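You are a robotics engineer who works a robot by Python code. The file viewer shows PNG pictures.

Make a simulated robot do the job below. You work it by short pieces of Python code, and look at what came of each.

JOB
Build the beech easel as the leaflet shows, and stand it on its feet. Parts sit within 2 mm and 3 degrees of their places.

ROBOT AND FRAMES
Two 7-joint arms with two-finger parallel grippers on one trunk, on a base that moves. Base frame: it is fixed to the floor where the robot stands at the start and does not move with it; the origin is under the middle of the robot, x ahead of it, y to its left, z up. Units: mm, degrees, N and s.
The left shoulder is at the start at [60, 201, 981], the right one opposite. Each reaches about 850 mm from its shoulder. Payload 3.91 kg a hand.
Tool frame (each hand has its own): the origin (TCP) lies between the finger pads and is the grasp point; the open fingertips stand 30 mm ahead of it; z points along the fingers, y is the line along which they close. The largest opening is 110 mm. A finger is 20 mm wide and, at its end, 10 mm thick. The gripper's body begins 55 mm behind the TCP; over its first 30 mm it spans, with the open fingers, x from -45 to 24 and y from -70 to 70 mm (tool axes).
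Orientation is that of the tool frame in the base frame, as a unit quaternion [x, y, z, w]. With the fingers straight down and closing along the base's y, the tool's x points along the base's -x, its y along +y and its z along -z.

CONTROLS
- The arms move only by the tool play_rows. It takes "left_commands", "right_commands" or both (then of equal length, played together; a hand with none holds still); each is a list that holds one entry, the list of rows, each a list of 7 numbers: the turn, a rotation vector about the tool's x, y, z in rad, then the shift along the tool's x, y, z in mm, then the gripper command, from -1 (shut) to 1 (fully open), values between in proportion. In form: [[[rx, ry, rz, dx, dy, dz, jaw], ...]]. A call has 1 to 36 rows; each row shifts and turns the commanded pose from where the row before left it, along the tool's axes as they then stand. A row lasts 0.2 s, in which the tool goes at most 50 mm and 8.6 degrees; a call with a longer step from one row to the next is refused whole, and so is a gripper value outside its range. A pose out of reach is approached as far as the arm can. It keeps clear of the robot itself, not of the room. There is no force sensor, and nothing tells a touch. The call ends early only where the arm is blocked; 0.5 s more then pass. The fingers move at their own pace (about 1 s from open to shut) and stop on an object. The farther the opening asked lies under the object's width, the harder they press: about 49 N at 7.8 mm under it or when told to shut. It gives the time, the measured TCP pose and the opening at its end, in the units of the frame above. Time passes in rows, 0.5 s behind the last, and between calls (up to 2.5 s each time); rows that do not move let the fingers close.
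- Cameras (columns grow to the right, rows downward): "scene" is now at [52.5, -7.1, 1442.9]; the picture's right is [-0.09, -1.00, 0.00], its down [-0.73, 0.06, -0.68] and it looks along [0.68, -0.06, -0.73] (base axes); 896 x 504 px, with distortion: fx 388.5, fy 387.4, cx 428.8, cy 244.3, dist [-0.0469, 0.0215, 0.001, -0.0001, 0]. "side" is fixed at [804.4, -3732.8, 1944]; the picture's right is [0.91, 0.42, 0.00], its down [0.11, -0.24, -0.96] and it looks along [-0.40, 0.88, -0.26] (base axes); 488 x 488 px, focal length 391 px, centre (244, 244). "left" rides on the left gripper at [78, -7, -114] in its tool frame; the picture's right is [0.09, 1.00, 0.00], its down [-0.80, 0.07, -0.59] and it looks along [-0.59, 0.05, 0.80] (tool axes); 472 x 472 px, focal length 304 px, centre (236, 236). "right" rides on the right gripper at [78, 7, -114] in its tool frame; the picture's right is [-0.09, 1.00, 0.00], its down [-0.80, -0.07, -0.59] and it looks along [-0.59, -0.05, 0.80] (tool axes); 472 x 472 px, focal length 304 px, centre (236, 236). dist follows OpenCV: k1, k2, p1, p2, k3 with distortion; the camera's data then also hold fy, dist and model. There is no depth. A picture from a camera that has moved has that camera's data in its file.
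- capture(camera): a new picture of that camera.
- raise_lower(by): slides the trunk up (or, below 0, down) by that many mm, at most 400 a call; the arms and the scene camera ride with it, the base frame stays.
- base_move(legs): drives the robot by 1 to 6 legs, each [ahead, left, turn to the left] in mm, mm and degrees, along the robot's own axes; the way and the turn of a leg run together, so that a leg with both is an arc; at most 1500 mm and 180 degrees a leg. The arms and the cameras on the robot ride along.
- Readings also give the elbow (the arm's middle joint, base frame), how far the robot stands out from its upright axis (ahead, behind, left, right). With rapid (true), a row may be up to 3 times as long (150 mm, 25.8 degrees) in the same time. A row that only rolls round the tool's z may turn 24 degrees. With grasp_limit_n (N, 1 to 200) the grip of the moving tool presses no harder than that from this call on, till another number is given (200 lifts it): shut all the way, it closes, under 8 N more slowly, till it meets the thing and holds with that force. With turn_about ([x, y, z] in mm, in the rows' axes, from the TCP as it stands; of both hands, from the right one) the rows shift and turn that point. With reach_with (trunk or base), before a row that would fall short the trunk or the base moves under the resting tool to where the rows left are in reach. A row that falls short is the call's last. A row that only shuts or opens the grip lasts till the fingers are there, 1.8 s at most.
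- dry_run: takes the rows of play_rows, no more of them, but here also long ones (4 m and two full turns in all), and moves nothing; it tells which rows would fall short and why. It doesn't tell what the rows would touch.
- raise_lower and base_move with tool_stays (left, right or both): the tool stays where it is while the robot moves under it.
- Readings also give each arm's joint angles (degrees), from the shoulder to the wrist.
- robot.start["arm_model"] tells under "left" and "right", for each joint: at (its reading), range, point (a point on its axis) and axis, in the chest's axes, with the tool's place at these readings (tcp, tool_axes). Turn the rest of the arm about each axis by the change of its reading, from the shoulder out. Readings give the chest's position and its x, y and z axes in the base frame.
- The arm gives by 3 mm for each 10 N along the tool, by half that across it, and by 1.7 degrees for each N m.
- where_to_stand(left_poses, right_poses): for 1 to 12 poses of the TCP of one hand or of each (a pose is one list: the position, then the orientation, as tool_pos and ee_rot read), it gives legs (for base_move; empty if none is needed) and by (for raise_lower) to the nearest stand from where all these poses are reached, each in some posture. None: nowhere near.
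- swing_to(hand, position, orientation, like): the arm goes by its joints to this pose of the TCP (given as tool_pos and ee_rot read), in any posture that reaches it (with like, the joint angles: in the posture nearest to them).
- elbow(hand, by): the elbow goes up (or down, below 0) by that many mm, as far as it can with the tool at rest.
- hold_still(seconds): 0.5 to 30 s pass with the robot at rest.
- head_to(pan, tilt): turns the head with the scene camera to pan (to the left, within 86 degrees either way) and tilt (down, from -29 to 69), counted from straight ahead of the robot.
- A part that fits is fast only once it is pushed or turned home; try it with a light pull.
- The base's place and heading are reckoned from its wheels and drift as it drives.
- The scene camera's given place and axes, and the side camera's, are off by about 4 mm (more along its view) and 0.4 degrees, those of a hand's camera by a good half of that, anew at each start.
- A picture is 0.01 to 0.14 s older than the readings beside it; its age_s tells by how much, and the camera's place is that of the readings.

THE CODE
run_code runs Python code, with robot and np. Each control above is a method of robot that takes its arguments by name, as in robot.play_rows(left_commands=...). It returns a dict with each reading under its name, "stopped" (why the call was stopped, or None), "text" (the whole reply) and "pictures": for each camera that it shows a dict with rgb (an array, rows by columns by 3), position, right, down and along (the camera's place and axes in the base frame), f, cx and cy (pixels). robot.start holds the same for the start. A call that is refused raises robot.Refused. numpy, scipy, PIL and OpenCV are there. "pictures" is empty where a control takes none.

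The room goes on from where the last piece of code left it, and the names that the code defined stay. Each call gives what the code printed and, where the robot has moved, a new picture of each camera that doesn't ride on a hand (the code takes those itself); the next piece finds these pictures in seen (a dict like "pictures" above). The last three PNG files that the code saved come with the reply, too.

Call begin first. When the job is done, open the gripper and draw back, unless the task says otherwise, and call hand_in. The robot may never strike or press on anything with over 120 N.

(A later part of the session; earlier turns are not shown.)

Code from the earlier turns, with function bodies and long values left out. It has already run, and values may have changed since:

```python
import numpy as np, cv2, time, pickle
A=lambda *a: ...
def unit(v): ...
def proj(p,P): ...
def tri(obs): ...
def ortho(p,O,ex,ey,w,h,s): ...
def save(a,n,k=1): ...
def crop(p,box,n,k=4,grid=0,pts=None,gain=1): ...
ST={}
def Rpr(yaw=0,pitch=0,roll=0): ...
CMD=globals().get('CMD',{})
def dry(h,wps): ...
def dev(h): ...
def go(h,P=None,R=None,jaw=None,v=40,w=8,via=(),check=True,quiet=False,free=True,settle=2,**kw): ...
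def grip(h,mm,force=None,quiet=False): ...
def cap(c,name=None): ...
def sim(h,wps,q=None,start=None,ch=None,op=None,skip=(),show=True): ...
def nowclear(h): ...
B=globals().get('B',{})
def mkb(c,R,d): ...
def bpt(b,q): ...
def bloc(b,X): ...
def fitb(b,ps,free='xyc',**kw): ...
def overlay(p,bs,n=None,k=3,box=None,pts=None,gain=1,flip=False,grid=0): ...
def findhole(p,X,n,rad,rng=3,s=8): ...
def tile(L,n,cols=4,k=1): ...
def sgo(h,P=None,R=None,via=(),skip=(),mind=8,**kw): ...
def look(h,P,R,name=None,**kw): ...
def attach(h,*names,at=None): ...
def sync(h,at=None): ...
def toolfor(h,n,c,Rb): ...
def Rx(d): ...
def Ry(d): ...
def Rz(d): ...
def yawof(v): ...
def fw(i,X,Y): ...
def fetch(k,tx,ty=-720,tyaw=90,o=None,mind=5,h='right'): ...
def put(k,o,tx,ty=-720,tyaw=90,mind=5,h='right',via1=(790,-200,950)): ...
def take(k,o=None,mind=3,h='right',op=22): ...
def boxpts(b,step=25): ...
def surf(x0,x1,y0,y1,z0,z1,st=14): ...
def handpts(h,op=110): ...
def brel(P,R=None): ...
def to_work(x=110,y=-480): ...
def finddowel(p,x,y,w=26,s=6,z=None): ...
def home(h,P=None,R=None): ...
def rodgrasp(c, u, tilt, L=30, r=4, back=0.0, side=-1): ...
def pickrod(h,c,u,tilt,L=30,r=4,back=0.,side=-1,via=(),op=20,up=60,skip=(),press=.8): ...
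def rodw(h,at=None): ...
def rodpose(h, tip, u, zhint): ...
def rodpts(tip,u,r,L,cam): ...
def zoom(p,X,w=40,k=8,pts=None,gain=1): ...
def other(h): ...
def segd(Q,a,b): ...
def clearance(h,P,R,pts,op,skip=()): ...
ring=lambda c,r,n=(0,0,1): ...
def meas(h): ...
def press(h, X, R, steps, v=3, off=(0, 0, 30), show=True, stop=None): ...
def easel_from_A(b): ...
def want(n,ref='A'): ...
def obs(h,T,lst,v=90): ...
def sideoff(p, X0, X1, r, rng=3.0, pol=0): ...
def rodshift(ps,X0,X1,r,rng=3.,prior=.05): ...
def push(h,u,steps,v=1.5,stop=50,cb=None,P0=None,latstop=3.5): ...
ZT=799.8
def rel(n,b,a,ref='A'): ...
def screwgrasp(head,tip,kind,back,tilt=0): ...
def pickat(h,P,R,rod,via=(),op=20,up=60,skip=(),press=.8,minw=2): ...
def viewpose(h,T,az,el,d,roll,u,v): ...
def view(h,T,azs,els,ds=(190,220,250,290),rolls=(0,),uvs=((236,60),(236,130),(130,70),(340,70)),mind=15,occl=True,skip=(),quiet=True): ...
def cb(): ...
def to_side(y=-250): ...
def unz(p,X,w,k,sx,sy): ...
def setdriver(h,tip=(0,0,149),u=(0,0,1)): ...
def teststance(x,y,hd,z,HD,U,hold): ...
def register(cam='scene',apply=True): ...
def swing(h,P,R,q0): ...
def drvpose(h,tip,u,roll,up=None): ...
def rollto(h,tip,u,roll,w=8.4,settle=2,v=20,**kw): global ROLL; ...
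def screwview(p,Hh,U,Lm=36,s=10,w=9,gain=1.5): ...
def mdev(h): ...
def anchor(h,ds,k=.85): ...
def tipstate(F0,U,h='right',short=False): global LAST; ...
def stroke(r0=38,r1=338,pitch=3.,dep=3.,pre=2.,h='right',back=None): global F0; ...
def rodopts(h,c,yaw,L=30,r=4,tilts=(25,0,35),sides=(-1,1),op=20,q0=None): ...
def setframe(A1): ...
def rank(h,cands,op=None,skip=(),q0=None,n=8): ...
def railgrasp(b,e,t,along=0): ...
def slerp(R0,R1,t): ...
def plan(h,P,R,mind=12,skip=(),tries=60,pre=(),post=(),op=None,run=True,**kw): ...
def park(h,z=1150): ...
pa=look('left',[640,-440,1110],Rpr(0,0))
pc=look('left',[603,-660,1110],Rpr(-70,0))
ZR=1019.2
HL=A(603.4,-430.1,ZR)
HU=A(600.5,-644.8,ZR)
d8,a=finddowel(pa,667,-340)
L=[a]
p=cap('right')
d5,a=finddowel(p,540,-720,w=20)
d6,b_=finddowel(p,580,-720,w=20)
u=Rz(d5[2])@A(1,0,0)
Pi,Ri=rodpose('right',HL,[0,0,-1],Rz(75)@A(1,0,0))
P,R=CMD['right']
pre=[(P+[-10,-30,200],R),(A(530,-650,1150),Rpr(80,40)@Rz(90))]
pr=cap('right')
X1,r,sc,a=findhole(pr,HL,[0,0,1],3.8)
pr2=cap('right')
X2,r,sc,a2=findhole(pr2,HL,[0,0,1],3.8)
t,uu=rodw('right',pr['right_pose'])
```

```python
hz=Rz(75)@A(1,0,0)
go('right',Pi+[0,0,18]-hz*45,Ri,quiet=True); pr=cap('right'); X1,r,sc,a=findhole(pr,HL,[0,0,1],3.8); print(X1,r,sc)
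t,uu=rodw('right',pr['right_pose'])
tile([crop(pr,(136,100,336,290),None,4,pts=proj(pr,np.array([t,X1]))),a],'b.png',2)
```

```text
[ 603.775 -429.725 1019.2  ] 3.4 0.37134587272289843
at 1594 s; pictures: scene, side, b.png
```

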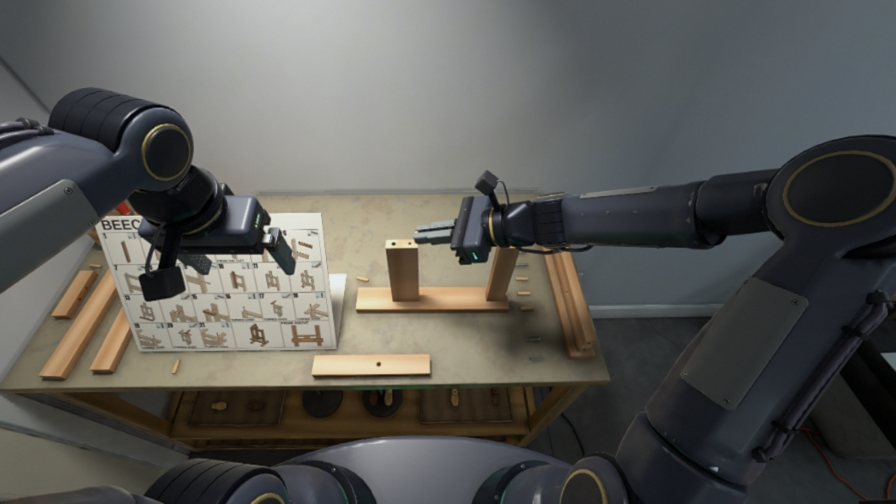

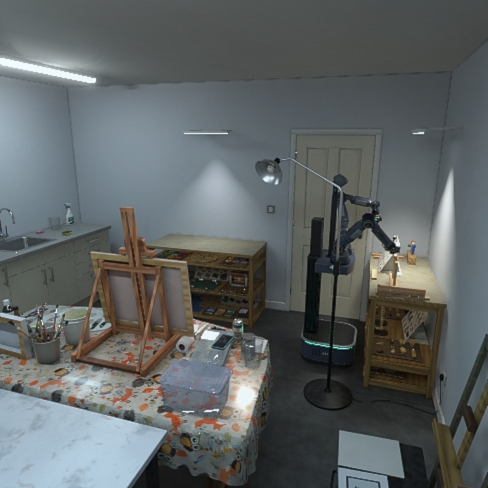

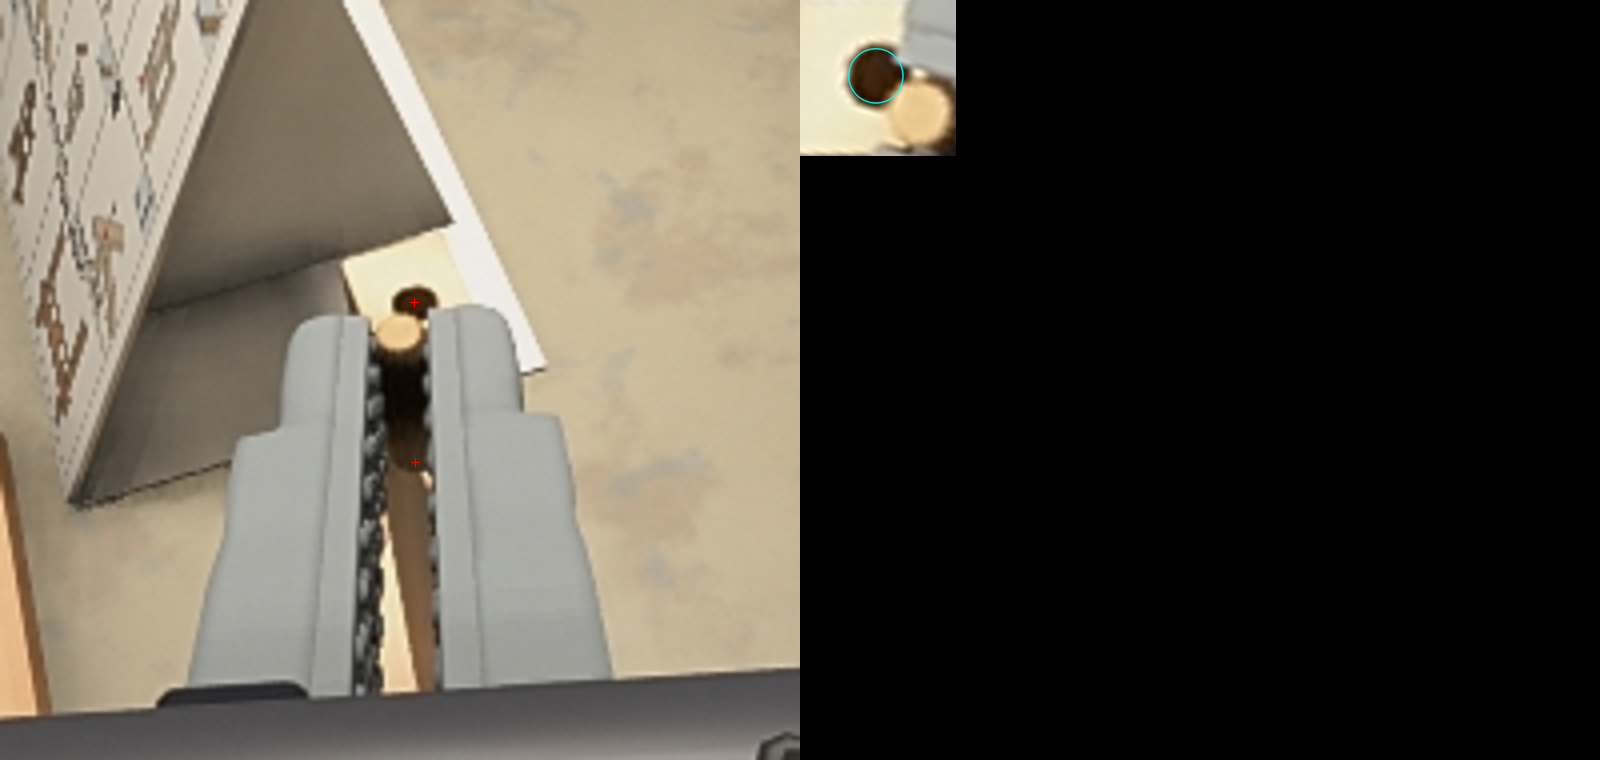

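```python
src='''
def dowel_in(h,X,n,hz,steps=(0,2,4,7,10,13),stop=30,back=25):
    n=unit(n); anchor(h,[mdev(h)],.5); Pi,Ri=rodpose(h,X,-n,hz); P,R=CMD[h]
    up=max(8,(P-Pi)@n); go(h,Pi+n*3,Ri,via=[(Pi+n*up,Ri)],v=12,quiet=True)
    push(h,-n,list(steps),P0=Pi,stop=stop)
    Pm,Rm=meas(h); went=(Pi-Pm)@n; go(h,Pi-n*(went+.3),Ri,v=3,free=False,quiet=True); print('went',round(went,1),'dev',*dev(h))
    return went,Pi,Ri
def letgo(h,n,op=25,back=25,up=25):
    grip(h,op,quiet=True); P,R=CMD[h]; go(h,P-R[:,2]*back+A(n)*up,R,v=15,quiet=True)
'''
open('lib17.py','w').write(src); exec(src)
HL=(X1+HL)/2*0+X1
went,Pi,Ri=dowel_in('right',HL,[0,0,1],hz)
if went>5: letgo('right',[0,0,1])
pr=cap('right'); save(crop(pr,(136,60,336,290),None,4),'a.png')
```

```text
cmd 0.0 went 0.6 F~-4 lat [-0.4  0.1  0. ] rot [ 0.1 -0.  -0. ] 6.1
cmd 2.0 went 2.0 F~-1 lat [-1.9  0.   0. ] rot [ 0.  -0.1  0. ] 6.1
cmd 4.0 went 2.9 F~7 lat [-0.5 -0.1  0. ] rot [0.2 0.  0.1] 6.1
cmd 7.0 went 4.1 F~18 lat [-0.5  0.6  0. ] rot [0.3 0.1 0.1] 6.1
cmd 10.0 went 5.8 F~24 lat [-0.6 -0.6  0. ] rot [0.4 0.1 0.1] 6.1
cmd 13.0 went 6.7 F~38 lat [-1.1 -0.   0. ] rot [ 0.6 -0.2  0.1] 6.1
went 6.7 dev [-0.7  0.7  0.6] [-0.1  0.1  0. ]
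at 1605 s; pictures: scene, side, a.png
```

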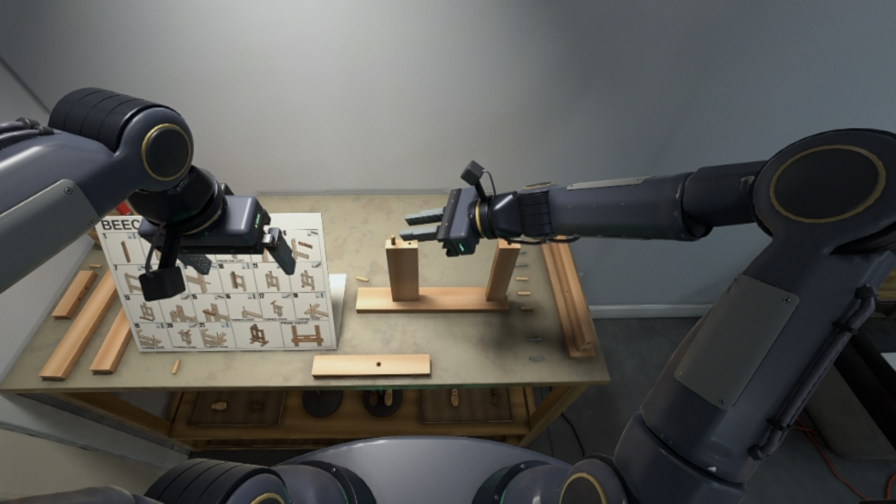

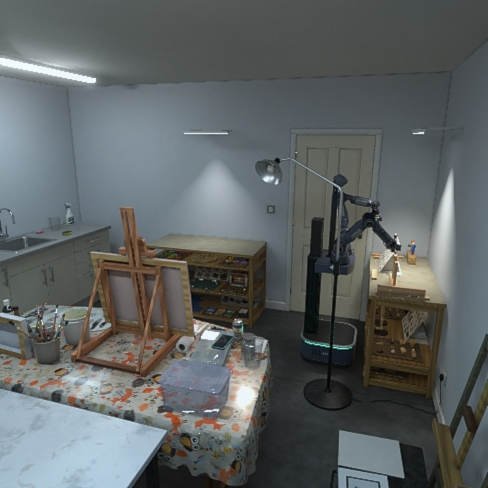

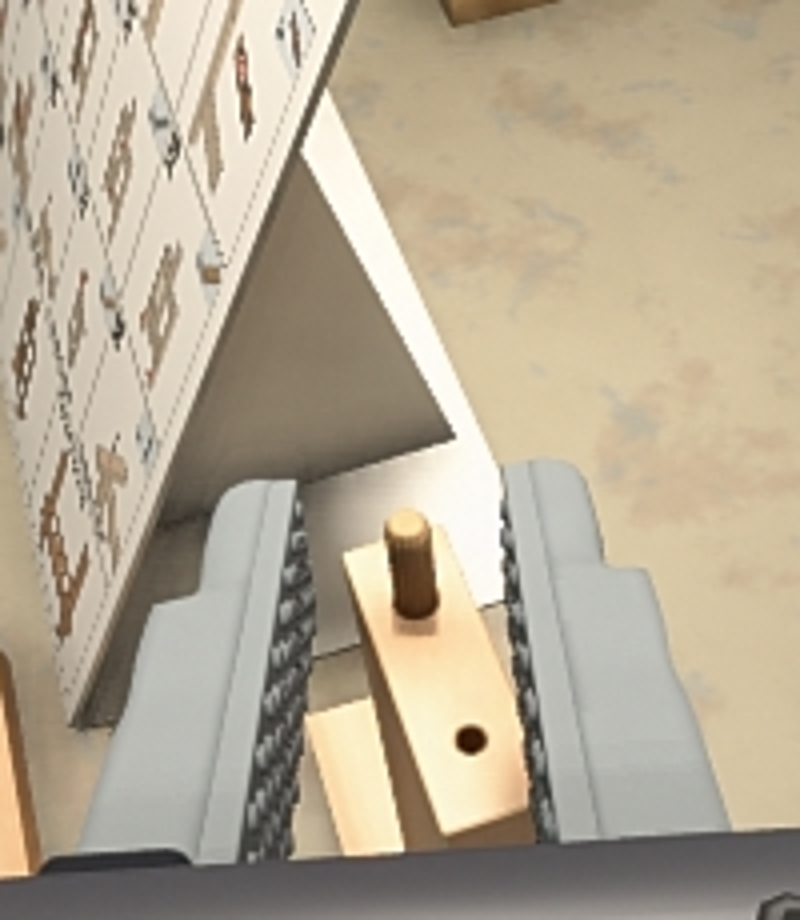

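```python
P,R=CMD['right']
plan('right',[570,-725,900],Rpr(90,10),pre=[(P+[0,-60,70],R),(A(530,-650,1160),Rpr(80,40)@Rz(90)),(A(540,-745,1080),Rpr(90,20))],jaw=25)
Rp=Rpr(-10,0); top=HL+[0,0,23.3]
plan('left',top+[0,0,45],Rp,jaw=0,post=[(top+[0,0,90],Rp)]); anchor('left',[mdev('left')],.6)
rec=press('left',top,Rp,[-3,0,5,10,14,18,22,25,27,29,31,32],stop=68)
go('left',top+[0,0,90],Rp,v=15)
```

```text
plan right try 0 {'urail': (26, 'hand')}
plan left try 0 {}
cmd -3.0 went -3.3 F~1 lat [-1.4 -0.8]
cmd 0.0 went -0.4 F~1 lat [-0.8 -0.1]
cmd 5.0 went 0.5 F~15 lat [-1.4  0.4]
cmd 10.0 went 2.9 F~24 lat [-1.5  0.1]
cmd 14.0 went 5.0 F~30 lat [-0.9 -0.1]
cmd 18.0 went 5.7 F~41 lat [-1.6  0.2]
cmd 22.0 went 8.5 F~45 lat [-1.1 -0.2]
cmd 25.0 went 9.1 F~53 lat [-1.2 -0.1]
cmd 27.0 went 10.4 F~55 lat [-2.   0.4]
cmd 29.0 went 11.7 F~58 lat [-0.6 -0.8]
cmd 31.0 went 12.2 F~63 lat [-1.3 -0.3]
cmd 32.0 went 13.3 F~62 lat [-0.9 -0.5]
left at [ 605.2 -429.4 1133.7] err [1.4 0.3 1.2] rot [ 0.4  0.1 -0. ] open 0.0 elb [ 363. -244. 1406.]
at 1626 s; pictures: scene, side
```

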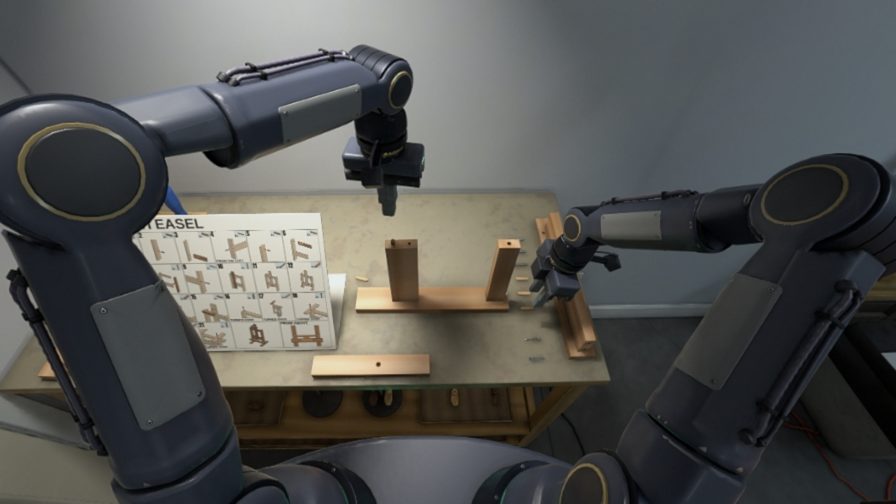

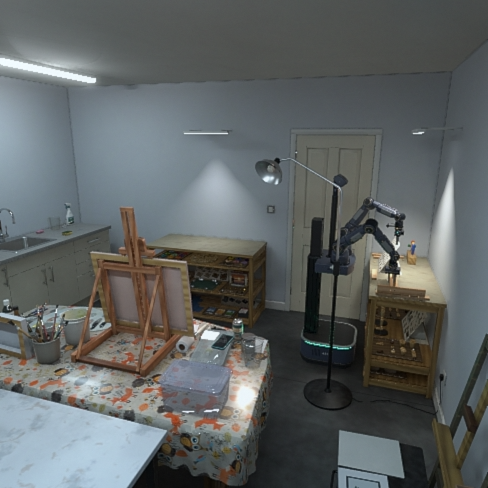

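```python
def touch(h,X,R,steps=(-2,0,1.5,3,4.5)):
    P0=A(X)-R@A(0,0,30); zs=[]
    for s in steps:
        go(h,P0+R[:,2]*s,R,v=2,free=False,quiet=True); Pm,Rm=meas(h); zs.append(round(float((Pm-P0)@R[:,2]),2))
    go(h,P0-R[:,2]*20,R,v=10,quiet=True); print('touch',X.round(1),list(zip(steps,zs))); return zs
touch('left',HL+[0,0,11],Rp,(-2,0,2,4,6))
go('left',HL+[0,-27,60],Rp,quiet=True); touch('left',HL+[0,-27,0],Rp,(-2,0,2,4,6))
go('left',HL+[0,-27,100],Rp,quiet=True); grip('left',100)
pl=view('left',HL+[0,0,5],azs=(0,-20,20),els=(8,15),ds=(170,200,240),uvs=((236,60),(236,100)))
n=unit(np.cross([0,0,1],HL-pl['position'])); a=ortho(pl,HL+[0,0,20]+n*20,-n,[0,0,-1],40,30,20); a=np.ascontiguousarray(a)
for k in range(0,21): cv2.line(a,(0,(20-k)*20),(30 if k%5 else 60,(20-k)*20),(255,255,0),1)
save(a,'a.png')
```

```text
touch [ 603.8 -429.7 1030.2] [(-2, -0.37), (0, 0.42), (2, 0.45), (4, 0.54), (6, 0.79)]
touch [ 603.8 -456.7 1019.2] [(-2, -0.83), (0, 0.42), (2, 0.41), (4, -0.06), (6, -0.08)]
left opening 99.5 dev [0.4 0.4 1.4] [-0.  0. -0.]
view left d 170 az 0 el 8 roll 0 (236, 60) {}
at 1652 s; pictures: scene, side, a.png
```

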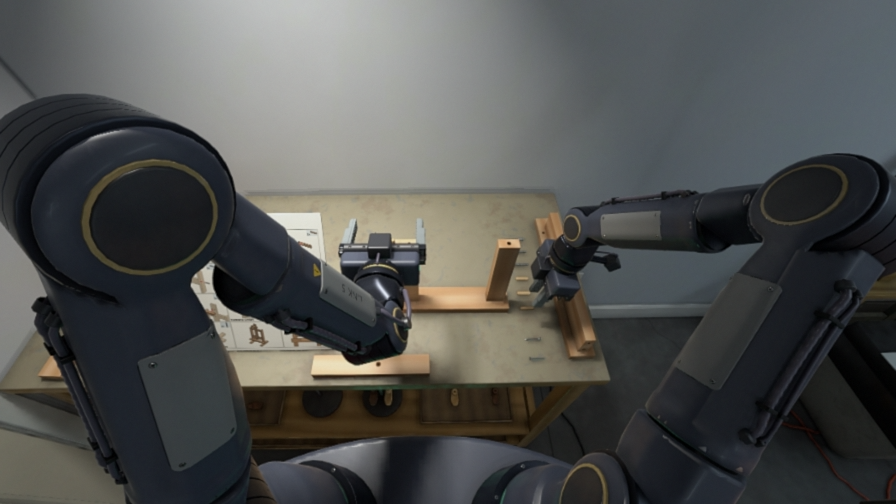

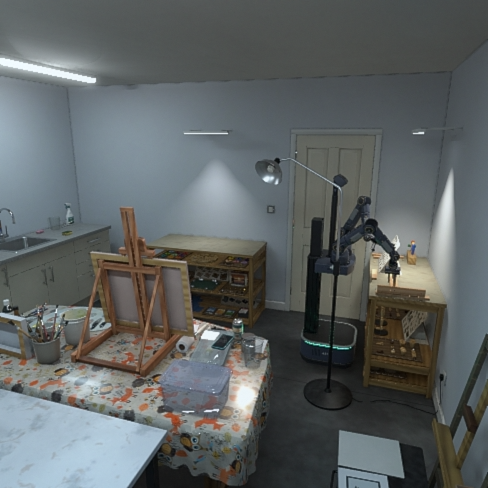

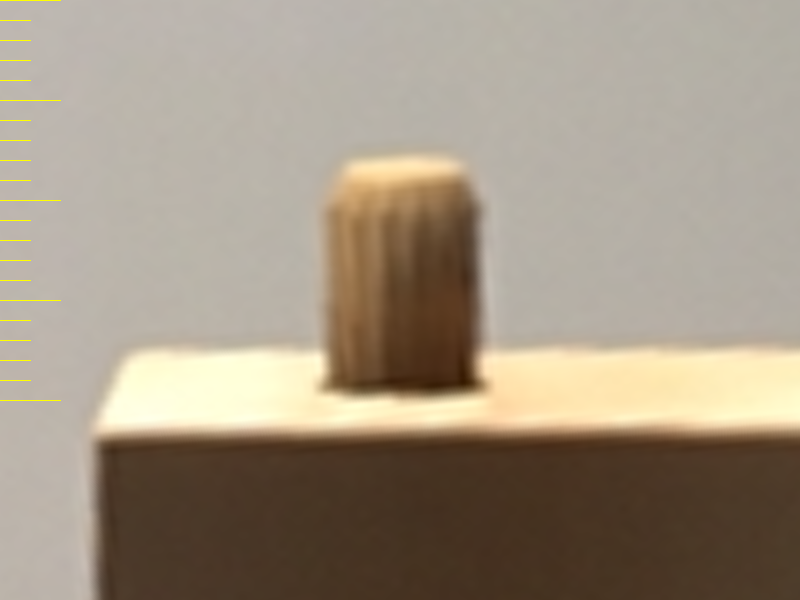

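```python
top=HL+[0,0,10.7]
plan('left',top+[0,0,50],Rp,post=[(top+[0,0,90],Rp)]); grip('left',0,quiet=True); anchor('left',[mdev('left')],.6)
rec=press('left',top,Rp,[0,2,10,16,18,19,20,21,22,23],stop=76)
go('left',top+[0,0,90],Rp,v=15)
```

```text
plan left try 0 {}
cmd 0.0 went -0.1 F~0 lat [-0.4 -0.9]
cmd 2.0 went -0.0 F~7 lat [-0.5 -0.8]
cmd 10.0 went -0.7 F~36 lat [-0.6  0.2]
cmd 16.0 went 0.0 F~53 lat [-1.  0.]
cmd 18.0 went 0.3 F~59 lat [-0.9 -0.7]
cmd 19.0 went 0.3 F~62 lat [-1.1 -0.6]
cmd 20.0 went 0.9 F~64 lat [-0.9 -0.4]
cmd 21.0 went 1.0 F~67 lat [-0.9 -0.4]
cmd 22.0 went 1.1 F~70 lat [-0.7  0.1]
cmd 23.0 went 1.1 F~73 lat [-0.8  0.1]
left at [ 605.5 -429.8 1119.9] err [ 1.7 -0.1 -0. ] rot [ 0.2 -0.   0.1] open 0.0 elb [ 356. -256. 1414.]
at 1668 s; pictures: scene, side
```

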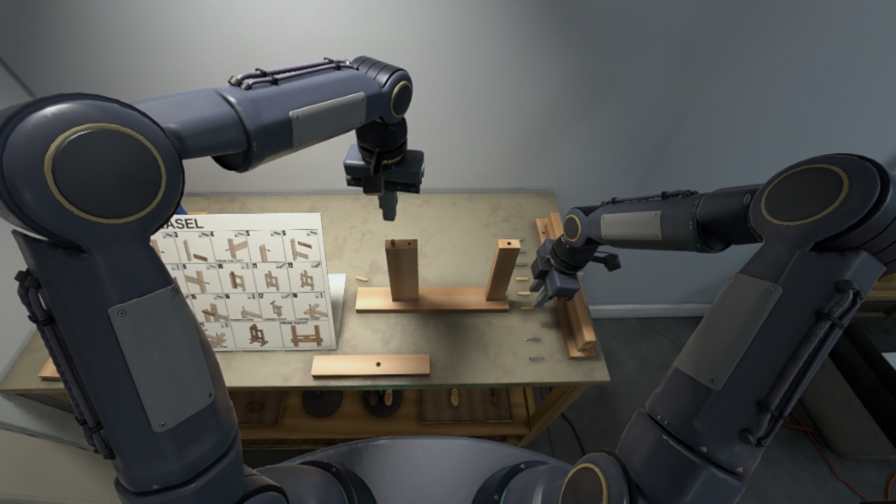

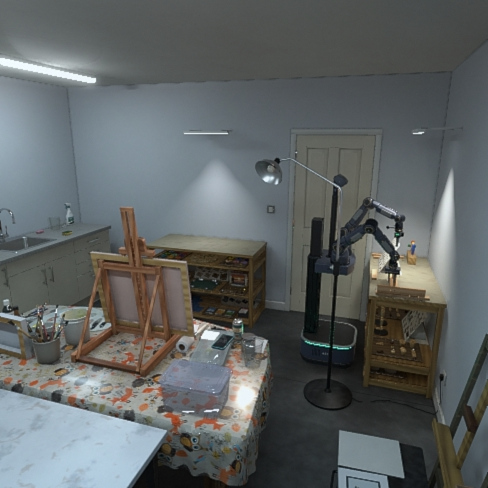

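```python
plan('left',[520,-380,1200],Rpr(0,5))
p=cap('right'); d6,a0=finddowel(p,580,-720,w=20); print(d6)
u=Rz(d6[2])@A(1,0,0)
pickrod('right',A(d6[0],d6[1],ZT+4)+u*0.7,u,25,up=50)
hz=Rz(80)@A(1,0,0); Pi,Ri=rodpose('right',HU,[0,0,-1],hz)
P,R=CMD['right']
pre=[(P+[-10,-30,200],R),(A(560,-720,1150),Rpr(80,40)@Rz(90))]
plan('right',Pi+[0,0,18]-hz*52,Ri,pre=pre,post=[(Pi+[0,0,70]-hz*52,Ri)]); print(ST['right_joint angles'],nowclear('right'))
pr=cap('right'); X1,r,sc,a=findhole(pr,HU,[0,0,1],3.8); print(X1,r,sc)
t,uu=rodw('right',pr['right_pose'])
tile([crop(pr,(136,100,336,290),None,4,pts=proj(pr,np.array([t,X1]))),a,a0],'b.png',3)
```

```text
plan left try 0 {}
(np.float64(579.83), np.float64(-719.0), np.float64(90.0))
pick dev [ 0.1 -0.5  0.4] width 6.2 6.2
plan right try 0 {}
[32.6, 33.9, 9.3, 92.0, 40.8, 72.4, 52.9] {'urail': (48, 'hand')}
[ 599.375 -645.175 1019.2  ] 3.6 0.4626948502511065
at 1682 s; pictures: scene, side
```

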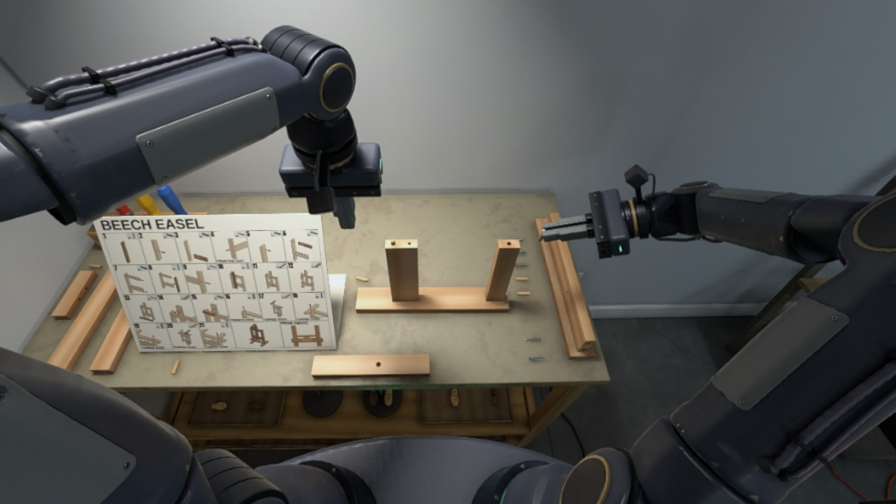

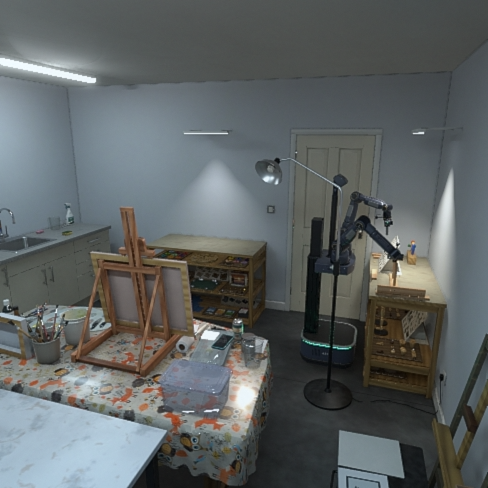

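```python
HU=X1
went,Pi,Ri=dowel_in('right',HU,[0,0,1],hz)
assert went>5
letgo('right',[0,0,1]); pr=cap('right'); save(crop(pr,(136,60,336,290),None,3),'a.png')
P,R=CMD['right']; sgo('right',P+[0,-90,40],R,quiet=True)
Rp=Rpr(-30,0); top=HU+[0,0,30-went]
plan('left',top+[0,0,45],Rp,jaw=0,post=[(top+[0,0,90],Rp)]); anchor('left',[mdev('left')],.6)
rec=press('left',top,Rp,[-3,0,5,10,15,20,24,27,30,32,33,34,35,36],stop=74); print('proud',30-went-rec[-1][1] if len(rec[-1])>1 else None)
go('left',top+[0,0,90],Rp,v=15)
```

```text
cmd 0.0 went -0.4 F~2 lat [ 0.5 -0.3  0. ] rot [ 0.1 -0.  -0. ] 6.2
cmd 2.0 went 1.4 F~4 lat [0.7 0.2 0. ] rot [ 0.1 -0.1 -0.1] 6.2
cmd 4.0 went 2.5 F~10 lat [0.6 0.7 0. ] rot [0.2 0.1 0. ] 6.2
cmd 7.0 went 4.0 F~19 lat [0.2 0.6 0. ] rot [0.3 0.  0.1] 6.2
cmd 10.0 went 6.1 F~24 lat [0.6 0.1 0. ] rot [0.4 0.1 0. ] 6.2
cmd 13.0 went 7.0 F~37 lat [1.5 0.4 0. ] rot [ 0.7 -0.1  0.1] 6.2
went 7.0 dev [1.5 0.6 0.4] [-0.1  0.1  0. ]
plan left try 0 {}
cmd -3.0 went -3.5 F~2 lat [ 1.  -0.4]
cmd 0.0 went 0.6 F~-2 lat [1.  0.5]
cmd 5.0 went 1.0 F~13 lat [1.2 0.3]
cmd 10.0 went 1.4 F~29 lat [1.5 0. ]
cmd 15.0 went 3.9 F~37 lat [-0.1 -0.3]
cmd 20.0 went 6.5 F~45 lat [ 0.7 -1.1]
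cmd 24.0 went 7.8 F~54 lat [0.9 0.1]
cmd 27.0 went 10.1 F~56 lat [ 0.4 -0.5]
cmd 30.0 went 10.5 F~65 lat [ 1.  -0.5]
cmd 32.0 went 11.1 F~70 lat [ 0.5 -0.3]
cmd 33.0 went 11.5 F~72 lat [ 0.4 -0.2]
cmd 34.0 went 12.1 F~73 lat [ 1.  -1.2]
cmd 35.0 went 12.3 F~76 lat [ 0.9 -1.2]
proud 10.64755252507257
left at [ 597.9 -644.  1133.3] err [-1.5  1.2  1.1] rot [0.3 0.  0. ] open 0.0 elb [ 397. -401. 1353.]
at 1711 s; pictures: scene, side, a.png
```

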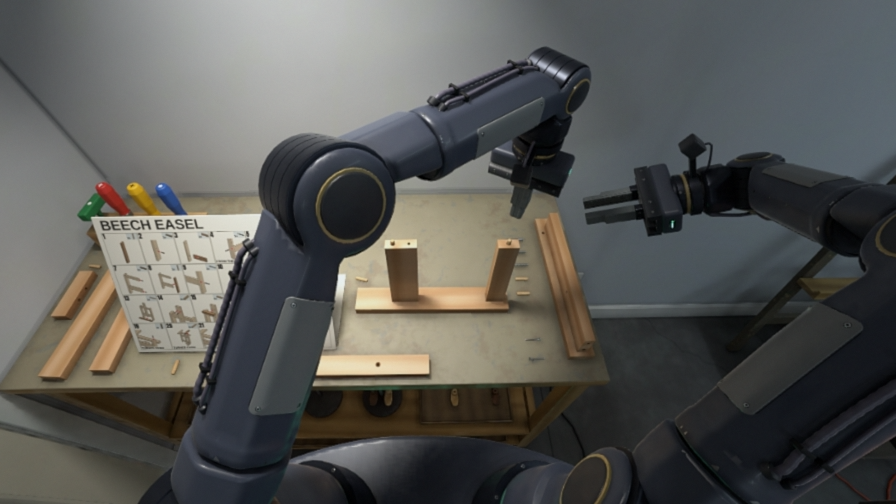

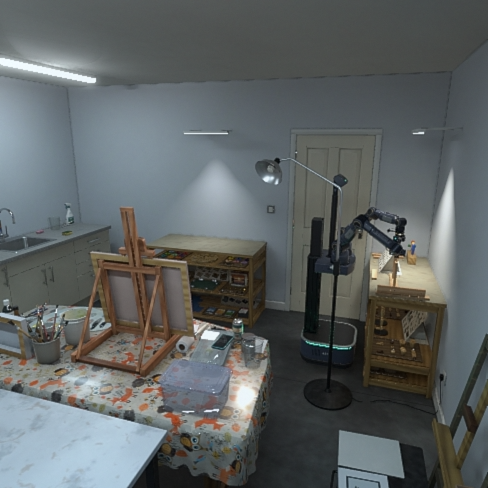

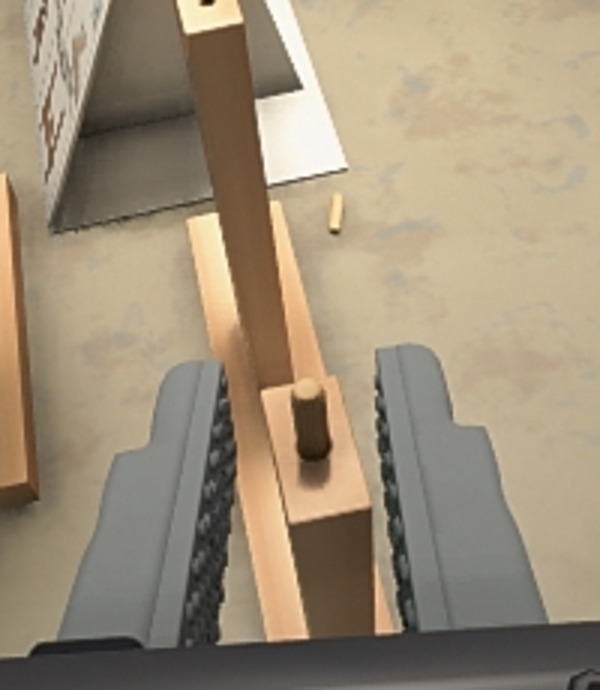

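```python
top=HU+[0,0,10.7]
go('left',top+[0,0,36],Rp,v=15,quiet=True); anchor('left',[mdev('left')],.6)
rec=press('left',top,Rp,[0,2,10,20,23,24,25,26,27,28],stop=88)
go('left',top+[0,0,90],Rp,v=15)
```

```text
cmd 0.0 went 0.4 F~-1 lat [-1.   0.8]
cmd 2.0 went 0.5 F~5 lat [-1.1  0.7]
cmd 10.0 went 0.5 F~32 lat [-1.5  0.3]
cmd 20.0 went 0.6 F~65 lat [-0.5  0.2]
cmd 23.0 went 1.0 F~73 lat [ 0.  -0.2]
cmd 24.0 went 1.0 F~77 lat [-0.3 -0.2]
cmd 25.0 went 1.0 F~80 lat [ 0.6 -0.3]
cmd 26.0 went 1.0 F~83 lat [ 0.6 -0.5]
cmd 27.0 went 1.0 F~87 lat [ 0.6 -0.6]
cmd 28.0 went 1.0 F~90 lat [ 0.5 -0.6]
left at [ 599.8 -644.5 1119.8] err [ 0.4  0.7 -0.1] rot [-0.1 -0.1  0. ] open 0.0 elb [ 401. -400. 1349.]
at 1723 s; pictures: scene, side
```

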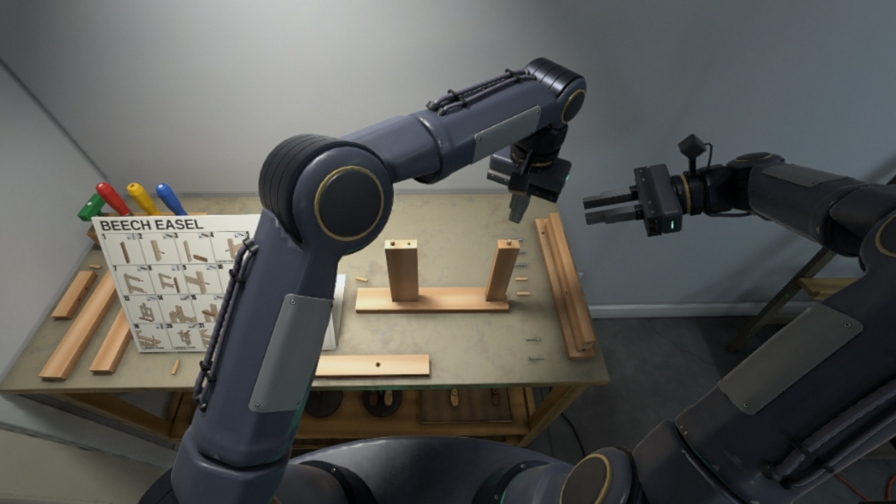

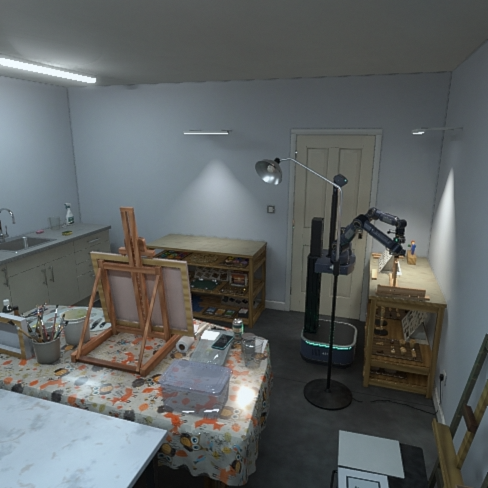

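```python
plan('left',[520,-380,1200],Rpr(0,5)); park('left')
P,R=CMD['right']
plan('right',[620,-800,1000],Rpr(0,0),pre=[(P+[0,0,60],R),(A(570,-790,1130),Rpr(60,35)@Rz(90))],jaw=60); print(ST['right_joint angles'])
p1=cap('right'); p2=look('right',[720,-790,980],Rpr(0,-5)); p3=look('right',[560,-780,990],Rpr(-20,-5))
print(B['B']); b=fitb(B['B'],[p1,p2,p3],'xyzc',occ=[B['mast']]); 
tile([overlay(p,[b,B['mast']],k=2) for p in(p1,p2,p3)],'a.png',2)
```

```text
plan left try 0 {}
left home None [-10.8, -10.6, 4.7, 113.4, -22.1, 73.7, 19.7]
plan right try 0 {}
[13.4, 36.3, 5.9, 85.7, -27.9, 58.0, 4.8]
{'c': array([ 640. , -812. ,  842.7]), 'R': array([[ 1., -0.,  0.],
       [ 0.,  0.,  1.],
       [ 0., -1., -0.]]), 'd': array([340.,  56.,  20.])}
fit xyzc [-1.81 -0.19  1.77 -0.25] n 202 inl 0.9 c [ 638.2 -812.2  844.5] d [340.  56.  20.] ax [ 1.    -0.004  0.   ]
at 1736 s; pictures: scene, side, a.png
```

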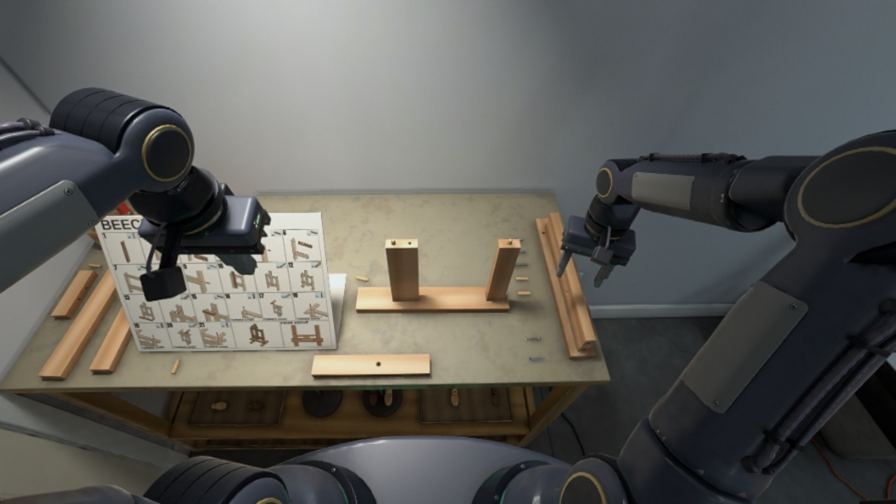

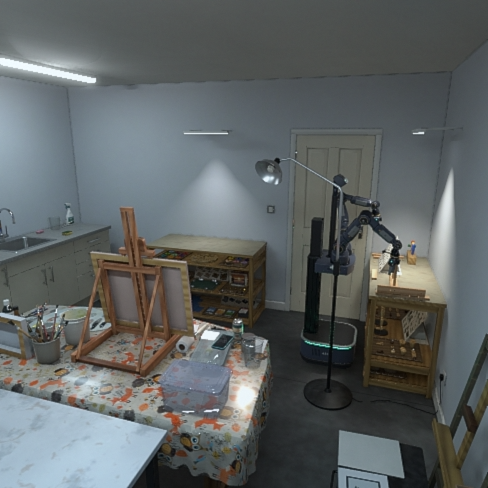

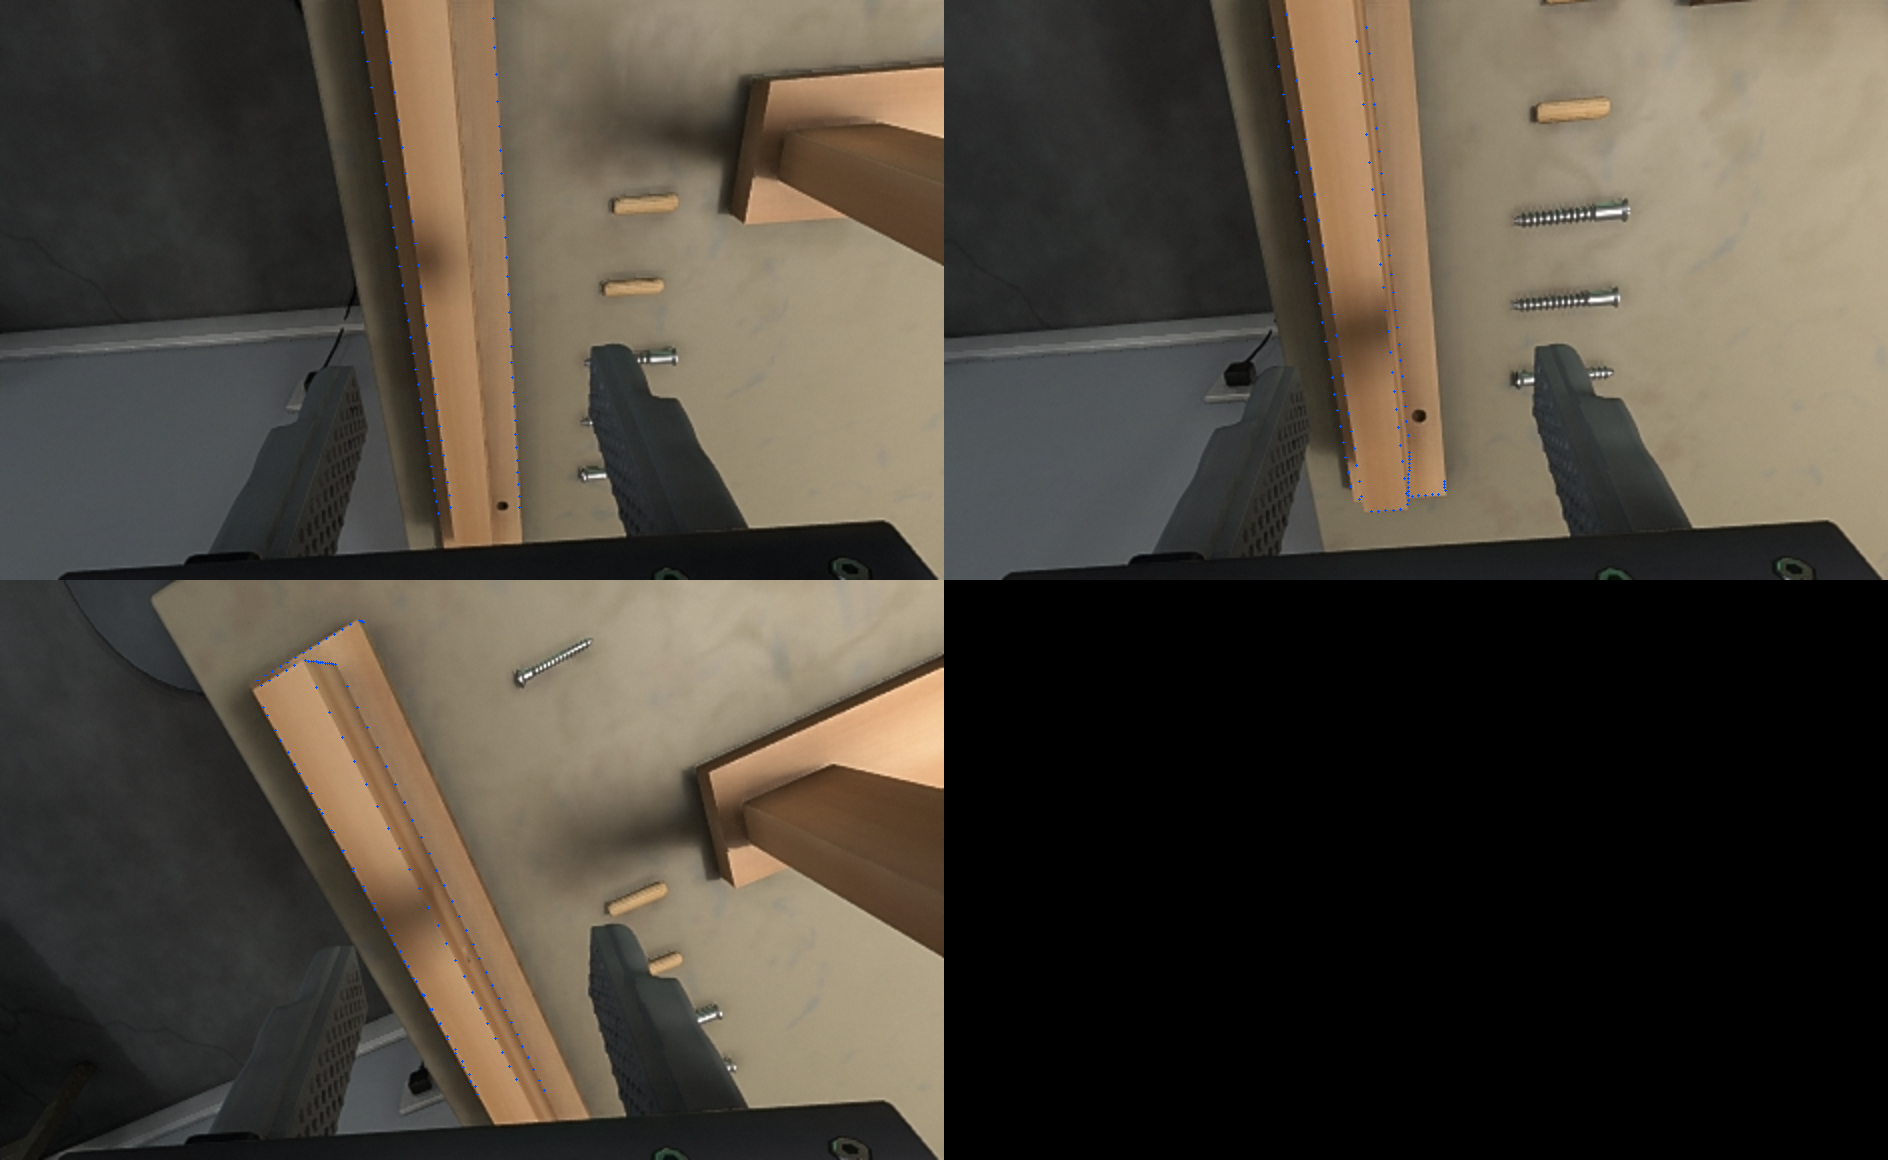

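```python
b0=mkb([638.2,-815,844],b['R'],[339.4,56,20]); b=fitb(b0,[p1,p2,p3],'xyzc',occ=[B['mast']],rngs=(4,3,2))
tile([overlay(p,[b],k=2) for p in(p2,p3)],'a.png',2)
B['B']=b
RBf=Rz(yawof(HU-HL)+90)@np.array([[0,-1,0],[1,0,0],[0,0,1]],float).T; print(RBf.round(3),yawof(HU-HL),np.linalg.norm(HU-HL))
cBf=(HL+HU)/2-RBf[:,0]*(139.7-75.3)/2+[0,0,10]; print(cBf)
def Bgrasp(t,roll,along=20):
    R=Rpr(yawof(b['R'][:,0]),-t)@Rz(roll); P=bpt(b,[along,0,0])+[0,0,4]-R[:,2]*12; return P,R
c=[]
for t in(0,15,25):
    for roll in(0,180):
        P,R=Bgrasp(t,roll); Rt=RBf@b['R'].T; c+=[((t,roll,'pick'),P,R),((t,roll,'put'),cBf+Rt@(P-b['c']),Rt@R)]
rank('right',c,op=20,skip=['B'])
```

```text
fit xyzc [-0.22  2.94  1.13 -0.01] n 202 inl 0.91 c [ 638.  -812.1  845.1] d [339.4  56.   20. ] ax [ 1.    -0.004  0.   ]
[[-0.02  1.    0.  ]
 [-1.   -0.02  0.  ]
 [ 0.    0.    1.  ]] -91.16995307667547 215.49492453419865
[ 602.232 -505.257 1029.2  ]
right (0, 0, 'pick') 0.0 {'mast': (16, 'hand'), 'table': (31, 'hand'), 'urail': (81, 'hand')} [14, 56, -2, 75, -25, 46, 1] [434, -815, 1283]
right (0, 0, 'put') 0.0 {'lrail': (41, 'hand'), 'urail': (83, 'hand'), 'f1': (145, 'hand')} [-32, 63, -3, 127, 31, -98, 77] [421, -590, 1331]
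right (0, 180, 'pick') 0.0 {'mast': (16, 'hand'), 'table': (31, 'hand'), 'urail': (78, 'hand')} [30, 60, 27, 75, -54, 56, -164] [410, -883, 1241]
right (0, 180, 'put') 0.0 {'lrail': (41, 'hand'), 'urail': (89, 'hand'), 'f1': (145, 'hand')} [-36, 63, -7, 128, -147, 96, 80] [410, -573, 1335]
right (15, 0, 'pick') 0.0 {'mast': (14, 'hand'), 'table': (29, 'hand'), 'urail': (88, 'hand')} [13, 65, -2, 57, -23, 70, -2] [460, -801, 1239]
right (15, 0, 'put') 0.0 {'lrail': (37, 'hand'), 'urail': (62, 'hand'), 'A': (143, 'hand')} [-10, 59, 6, 132, 0, -96, 65] [449, -697, 1310]
right (15, 180, 'pick') 0.0 {'mast': (14, 'hand'), 'table': (29, 'hand'), 'urail': (81, 'hand')} [28, 69, 32, 57, -53, 79, -170] [438, -867, 1194]
right (15, 180, 'put') 10.4 {'lrail': (37, 'hand'), 'urail': (80, 'hand'), 'ohand': (124, 'upper')} [-46, 66, -29, 132, -164, 91, 99] [382, -525, 1337]
right (25, 0, 'pick') 0.0 {'mast': (13, 'hand'), 'table': (29, 'hand'), 'urail': (95, 'hand')} [13, 74, -2, 42, -22, 86, -4] [477, -788, 1196]
right (25, 0, 'put') 0.0 {'lrail': (34, 'hand'), 'urail': (48, 'hand'), 'A': (141, 'hand')} [1, 57, 10, 132, -18, -87, 61] [445, -757, 1302]
right (25, 180, 'pick') 5.1 {'mast': (13, 'hand'), 'table': (29, 'hand'), 'urail': (85, 'hand')} [25, 78, 37, 42, -58, 95, -172] [458, -845, 1150]
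right (25, 180, 'put') 48.3 {'lrail': (34, 'hand'), 'ohand': (45, 'upper'), 'urail': (57, 'hand')} [-60, 83, -53, 132, -164, 94, 129] [337, -427, 1272]
at 1736 s; pictures: a.png
```

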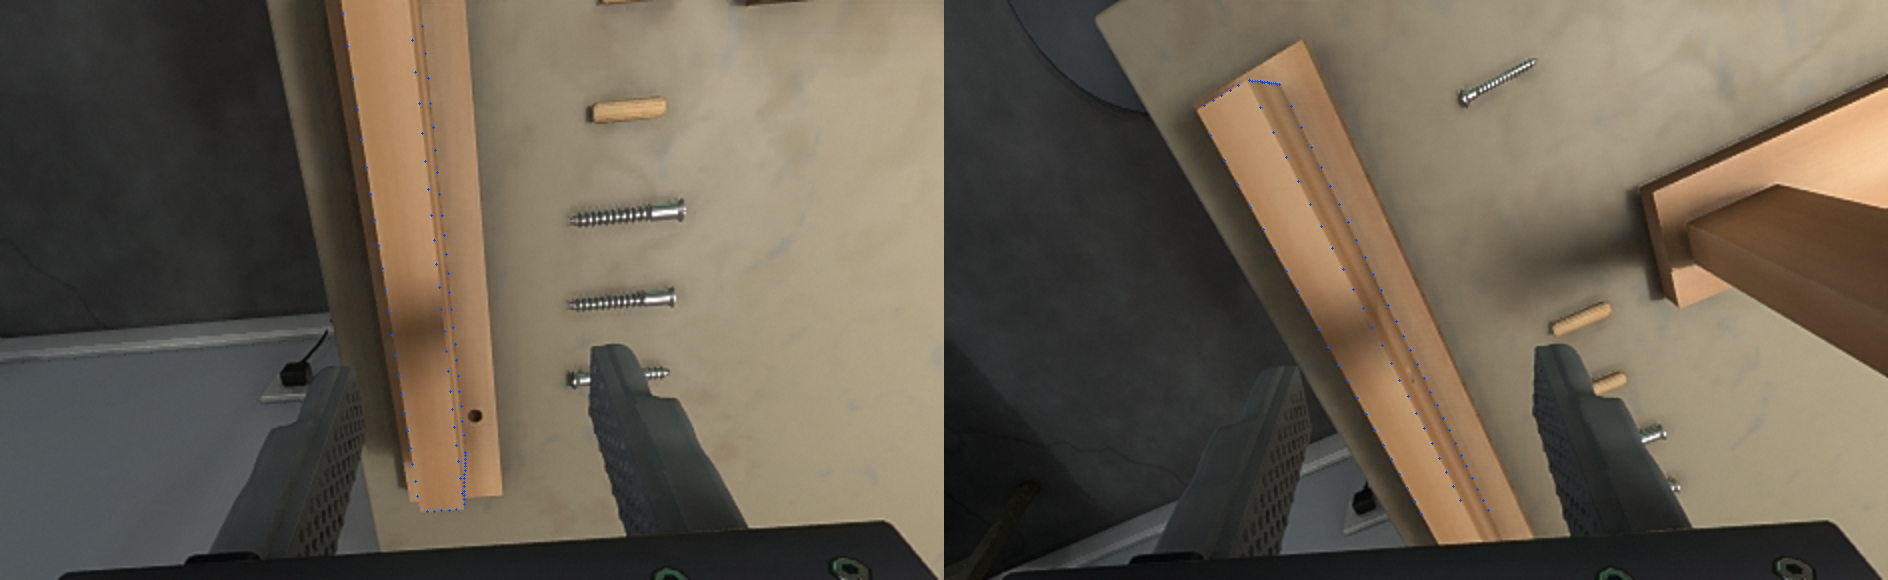

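```python
Pg,Rg=Bgrasp(15,0)
plan('right',Pg-Rg[:,2]*60,Rg,jaw=45); anchor('right',[mdev('right')],.5)
sgo('right',Pg,Rg,v=15,skip=['B']); grip('right',0); attach('right','B')
go('right',Pg+[0,0,60],Rg,v=15); sync('right')
Pf,Rf=toolfor('right','B',cBf,RBf)
P1=A(600,-790,1120)
for k,vias in enumerate(([(Pg+[-30,0,200],Rg),(A(600,-720,1160),slerp(Rg,Rf,.5)),(Pf+[0,-30,120],Rf)],)):
    wps=vias+[(Pf+[0,0,40],Rf)]
    sim('right',wps); print(dry('right',wps)['text'][:300])
```

```text
plan right try 0 {'B': (25, 'hand')}
right at [ 660.1 -812.5  859.8] err [-1.  -0.3 -0.9] rot [-0.  -0.   0.1] open 45.2 elb [ 456. -810. 1240.] 
right opening 19.8 dev [-0.9 -0.3 -0.5] [-0.  -0.  -0.1]
right at [ 660.2 -810.9  920.9] err [-0.9  1.3  0.2] rot [-0.  -0.   0.1] open 19.8 elb [ 442. -810. 1273.] 
right ikerr 138.5 q [   7.   56.   28.  135.  164.   91. -133.] elb [ 439. -784. 1297.] {'leaflet': (37, 'held'), 'lrail': (45, 'held'), 'urail': (42, 'held')}
every row is in reach
at 1741 s; pictures: scene, side
```

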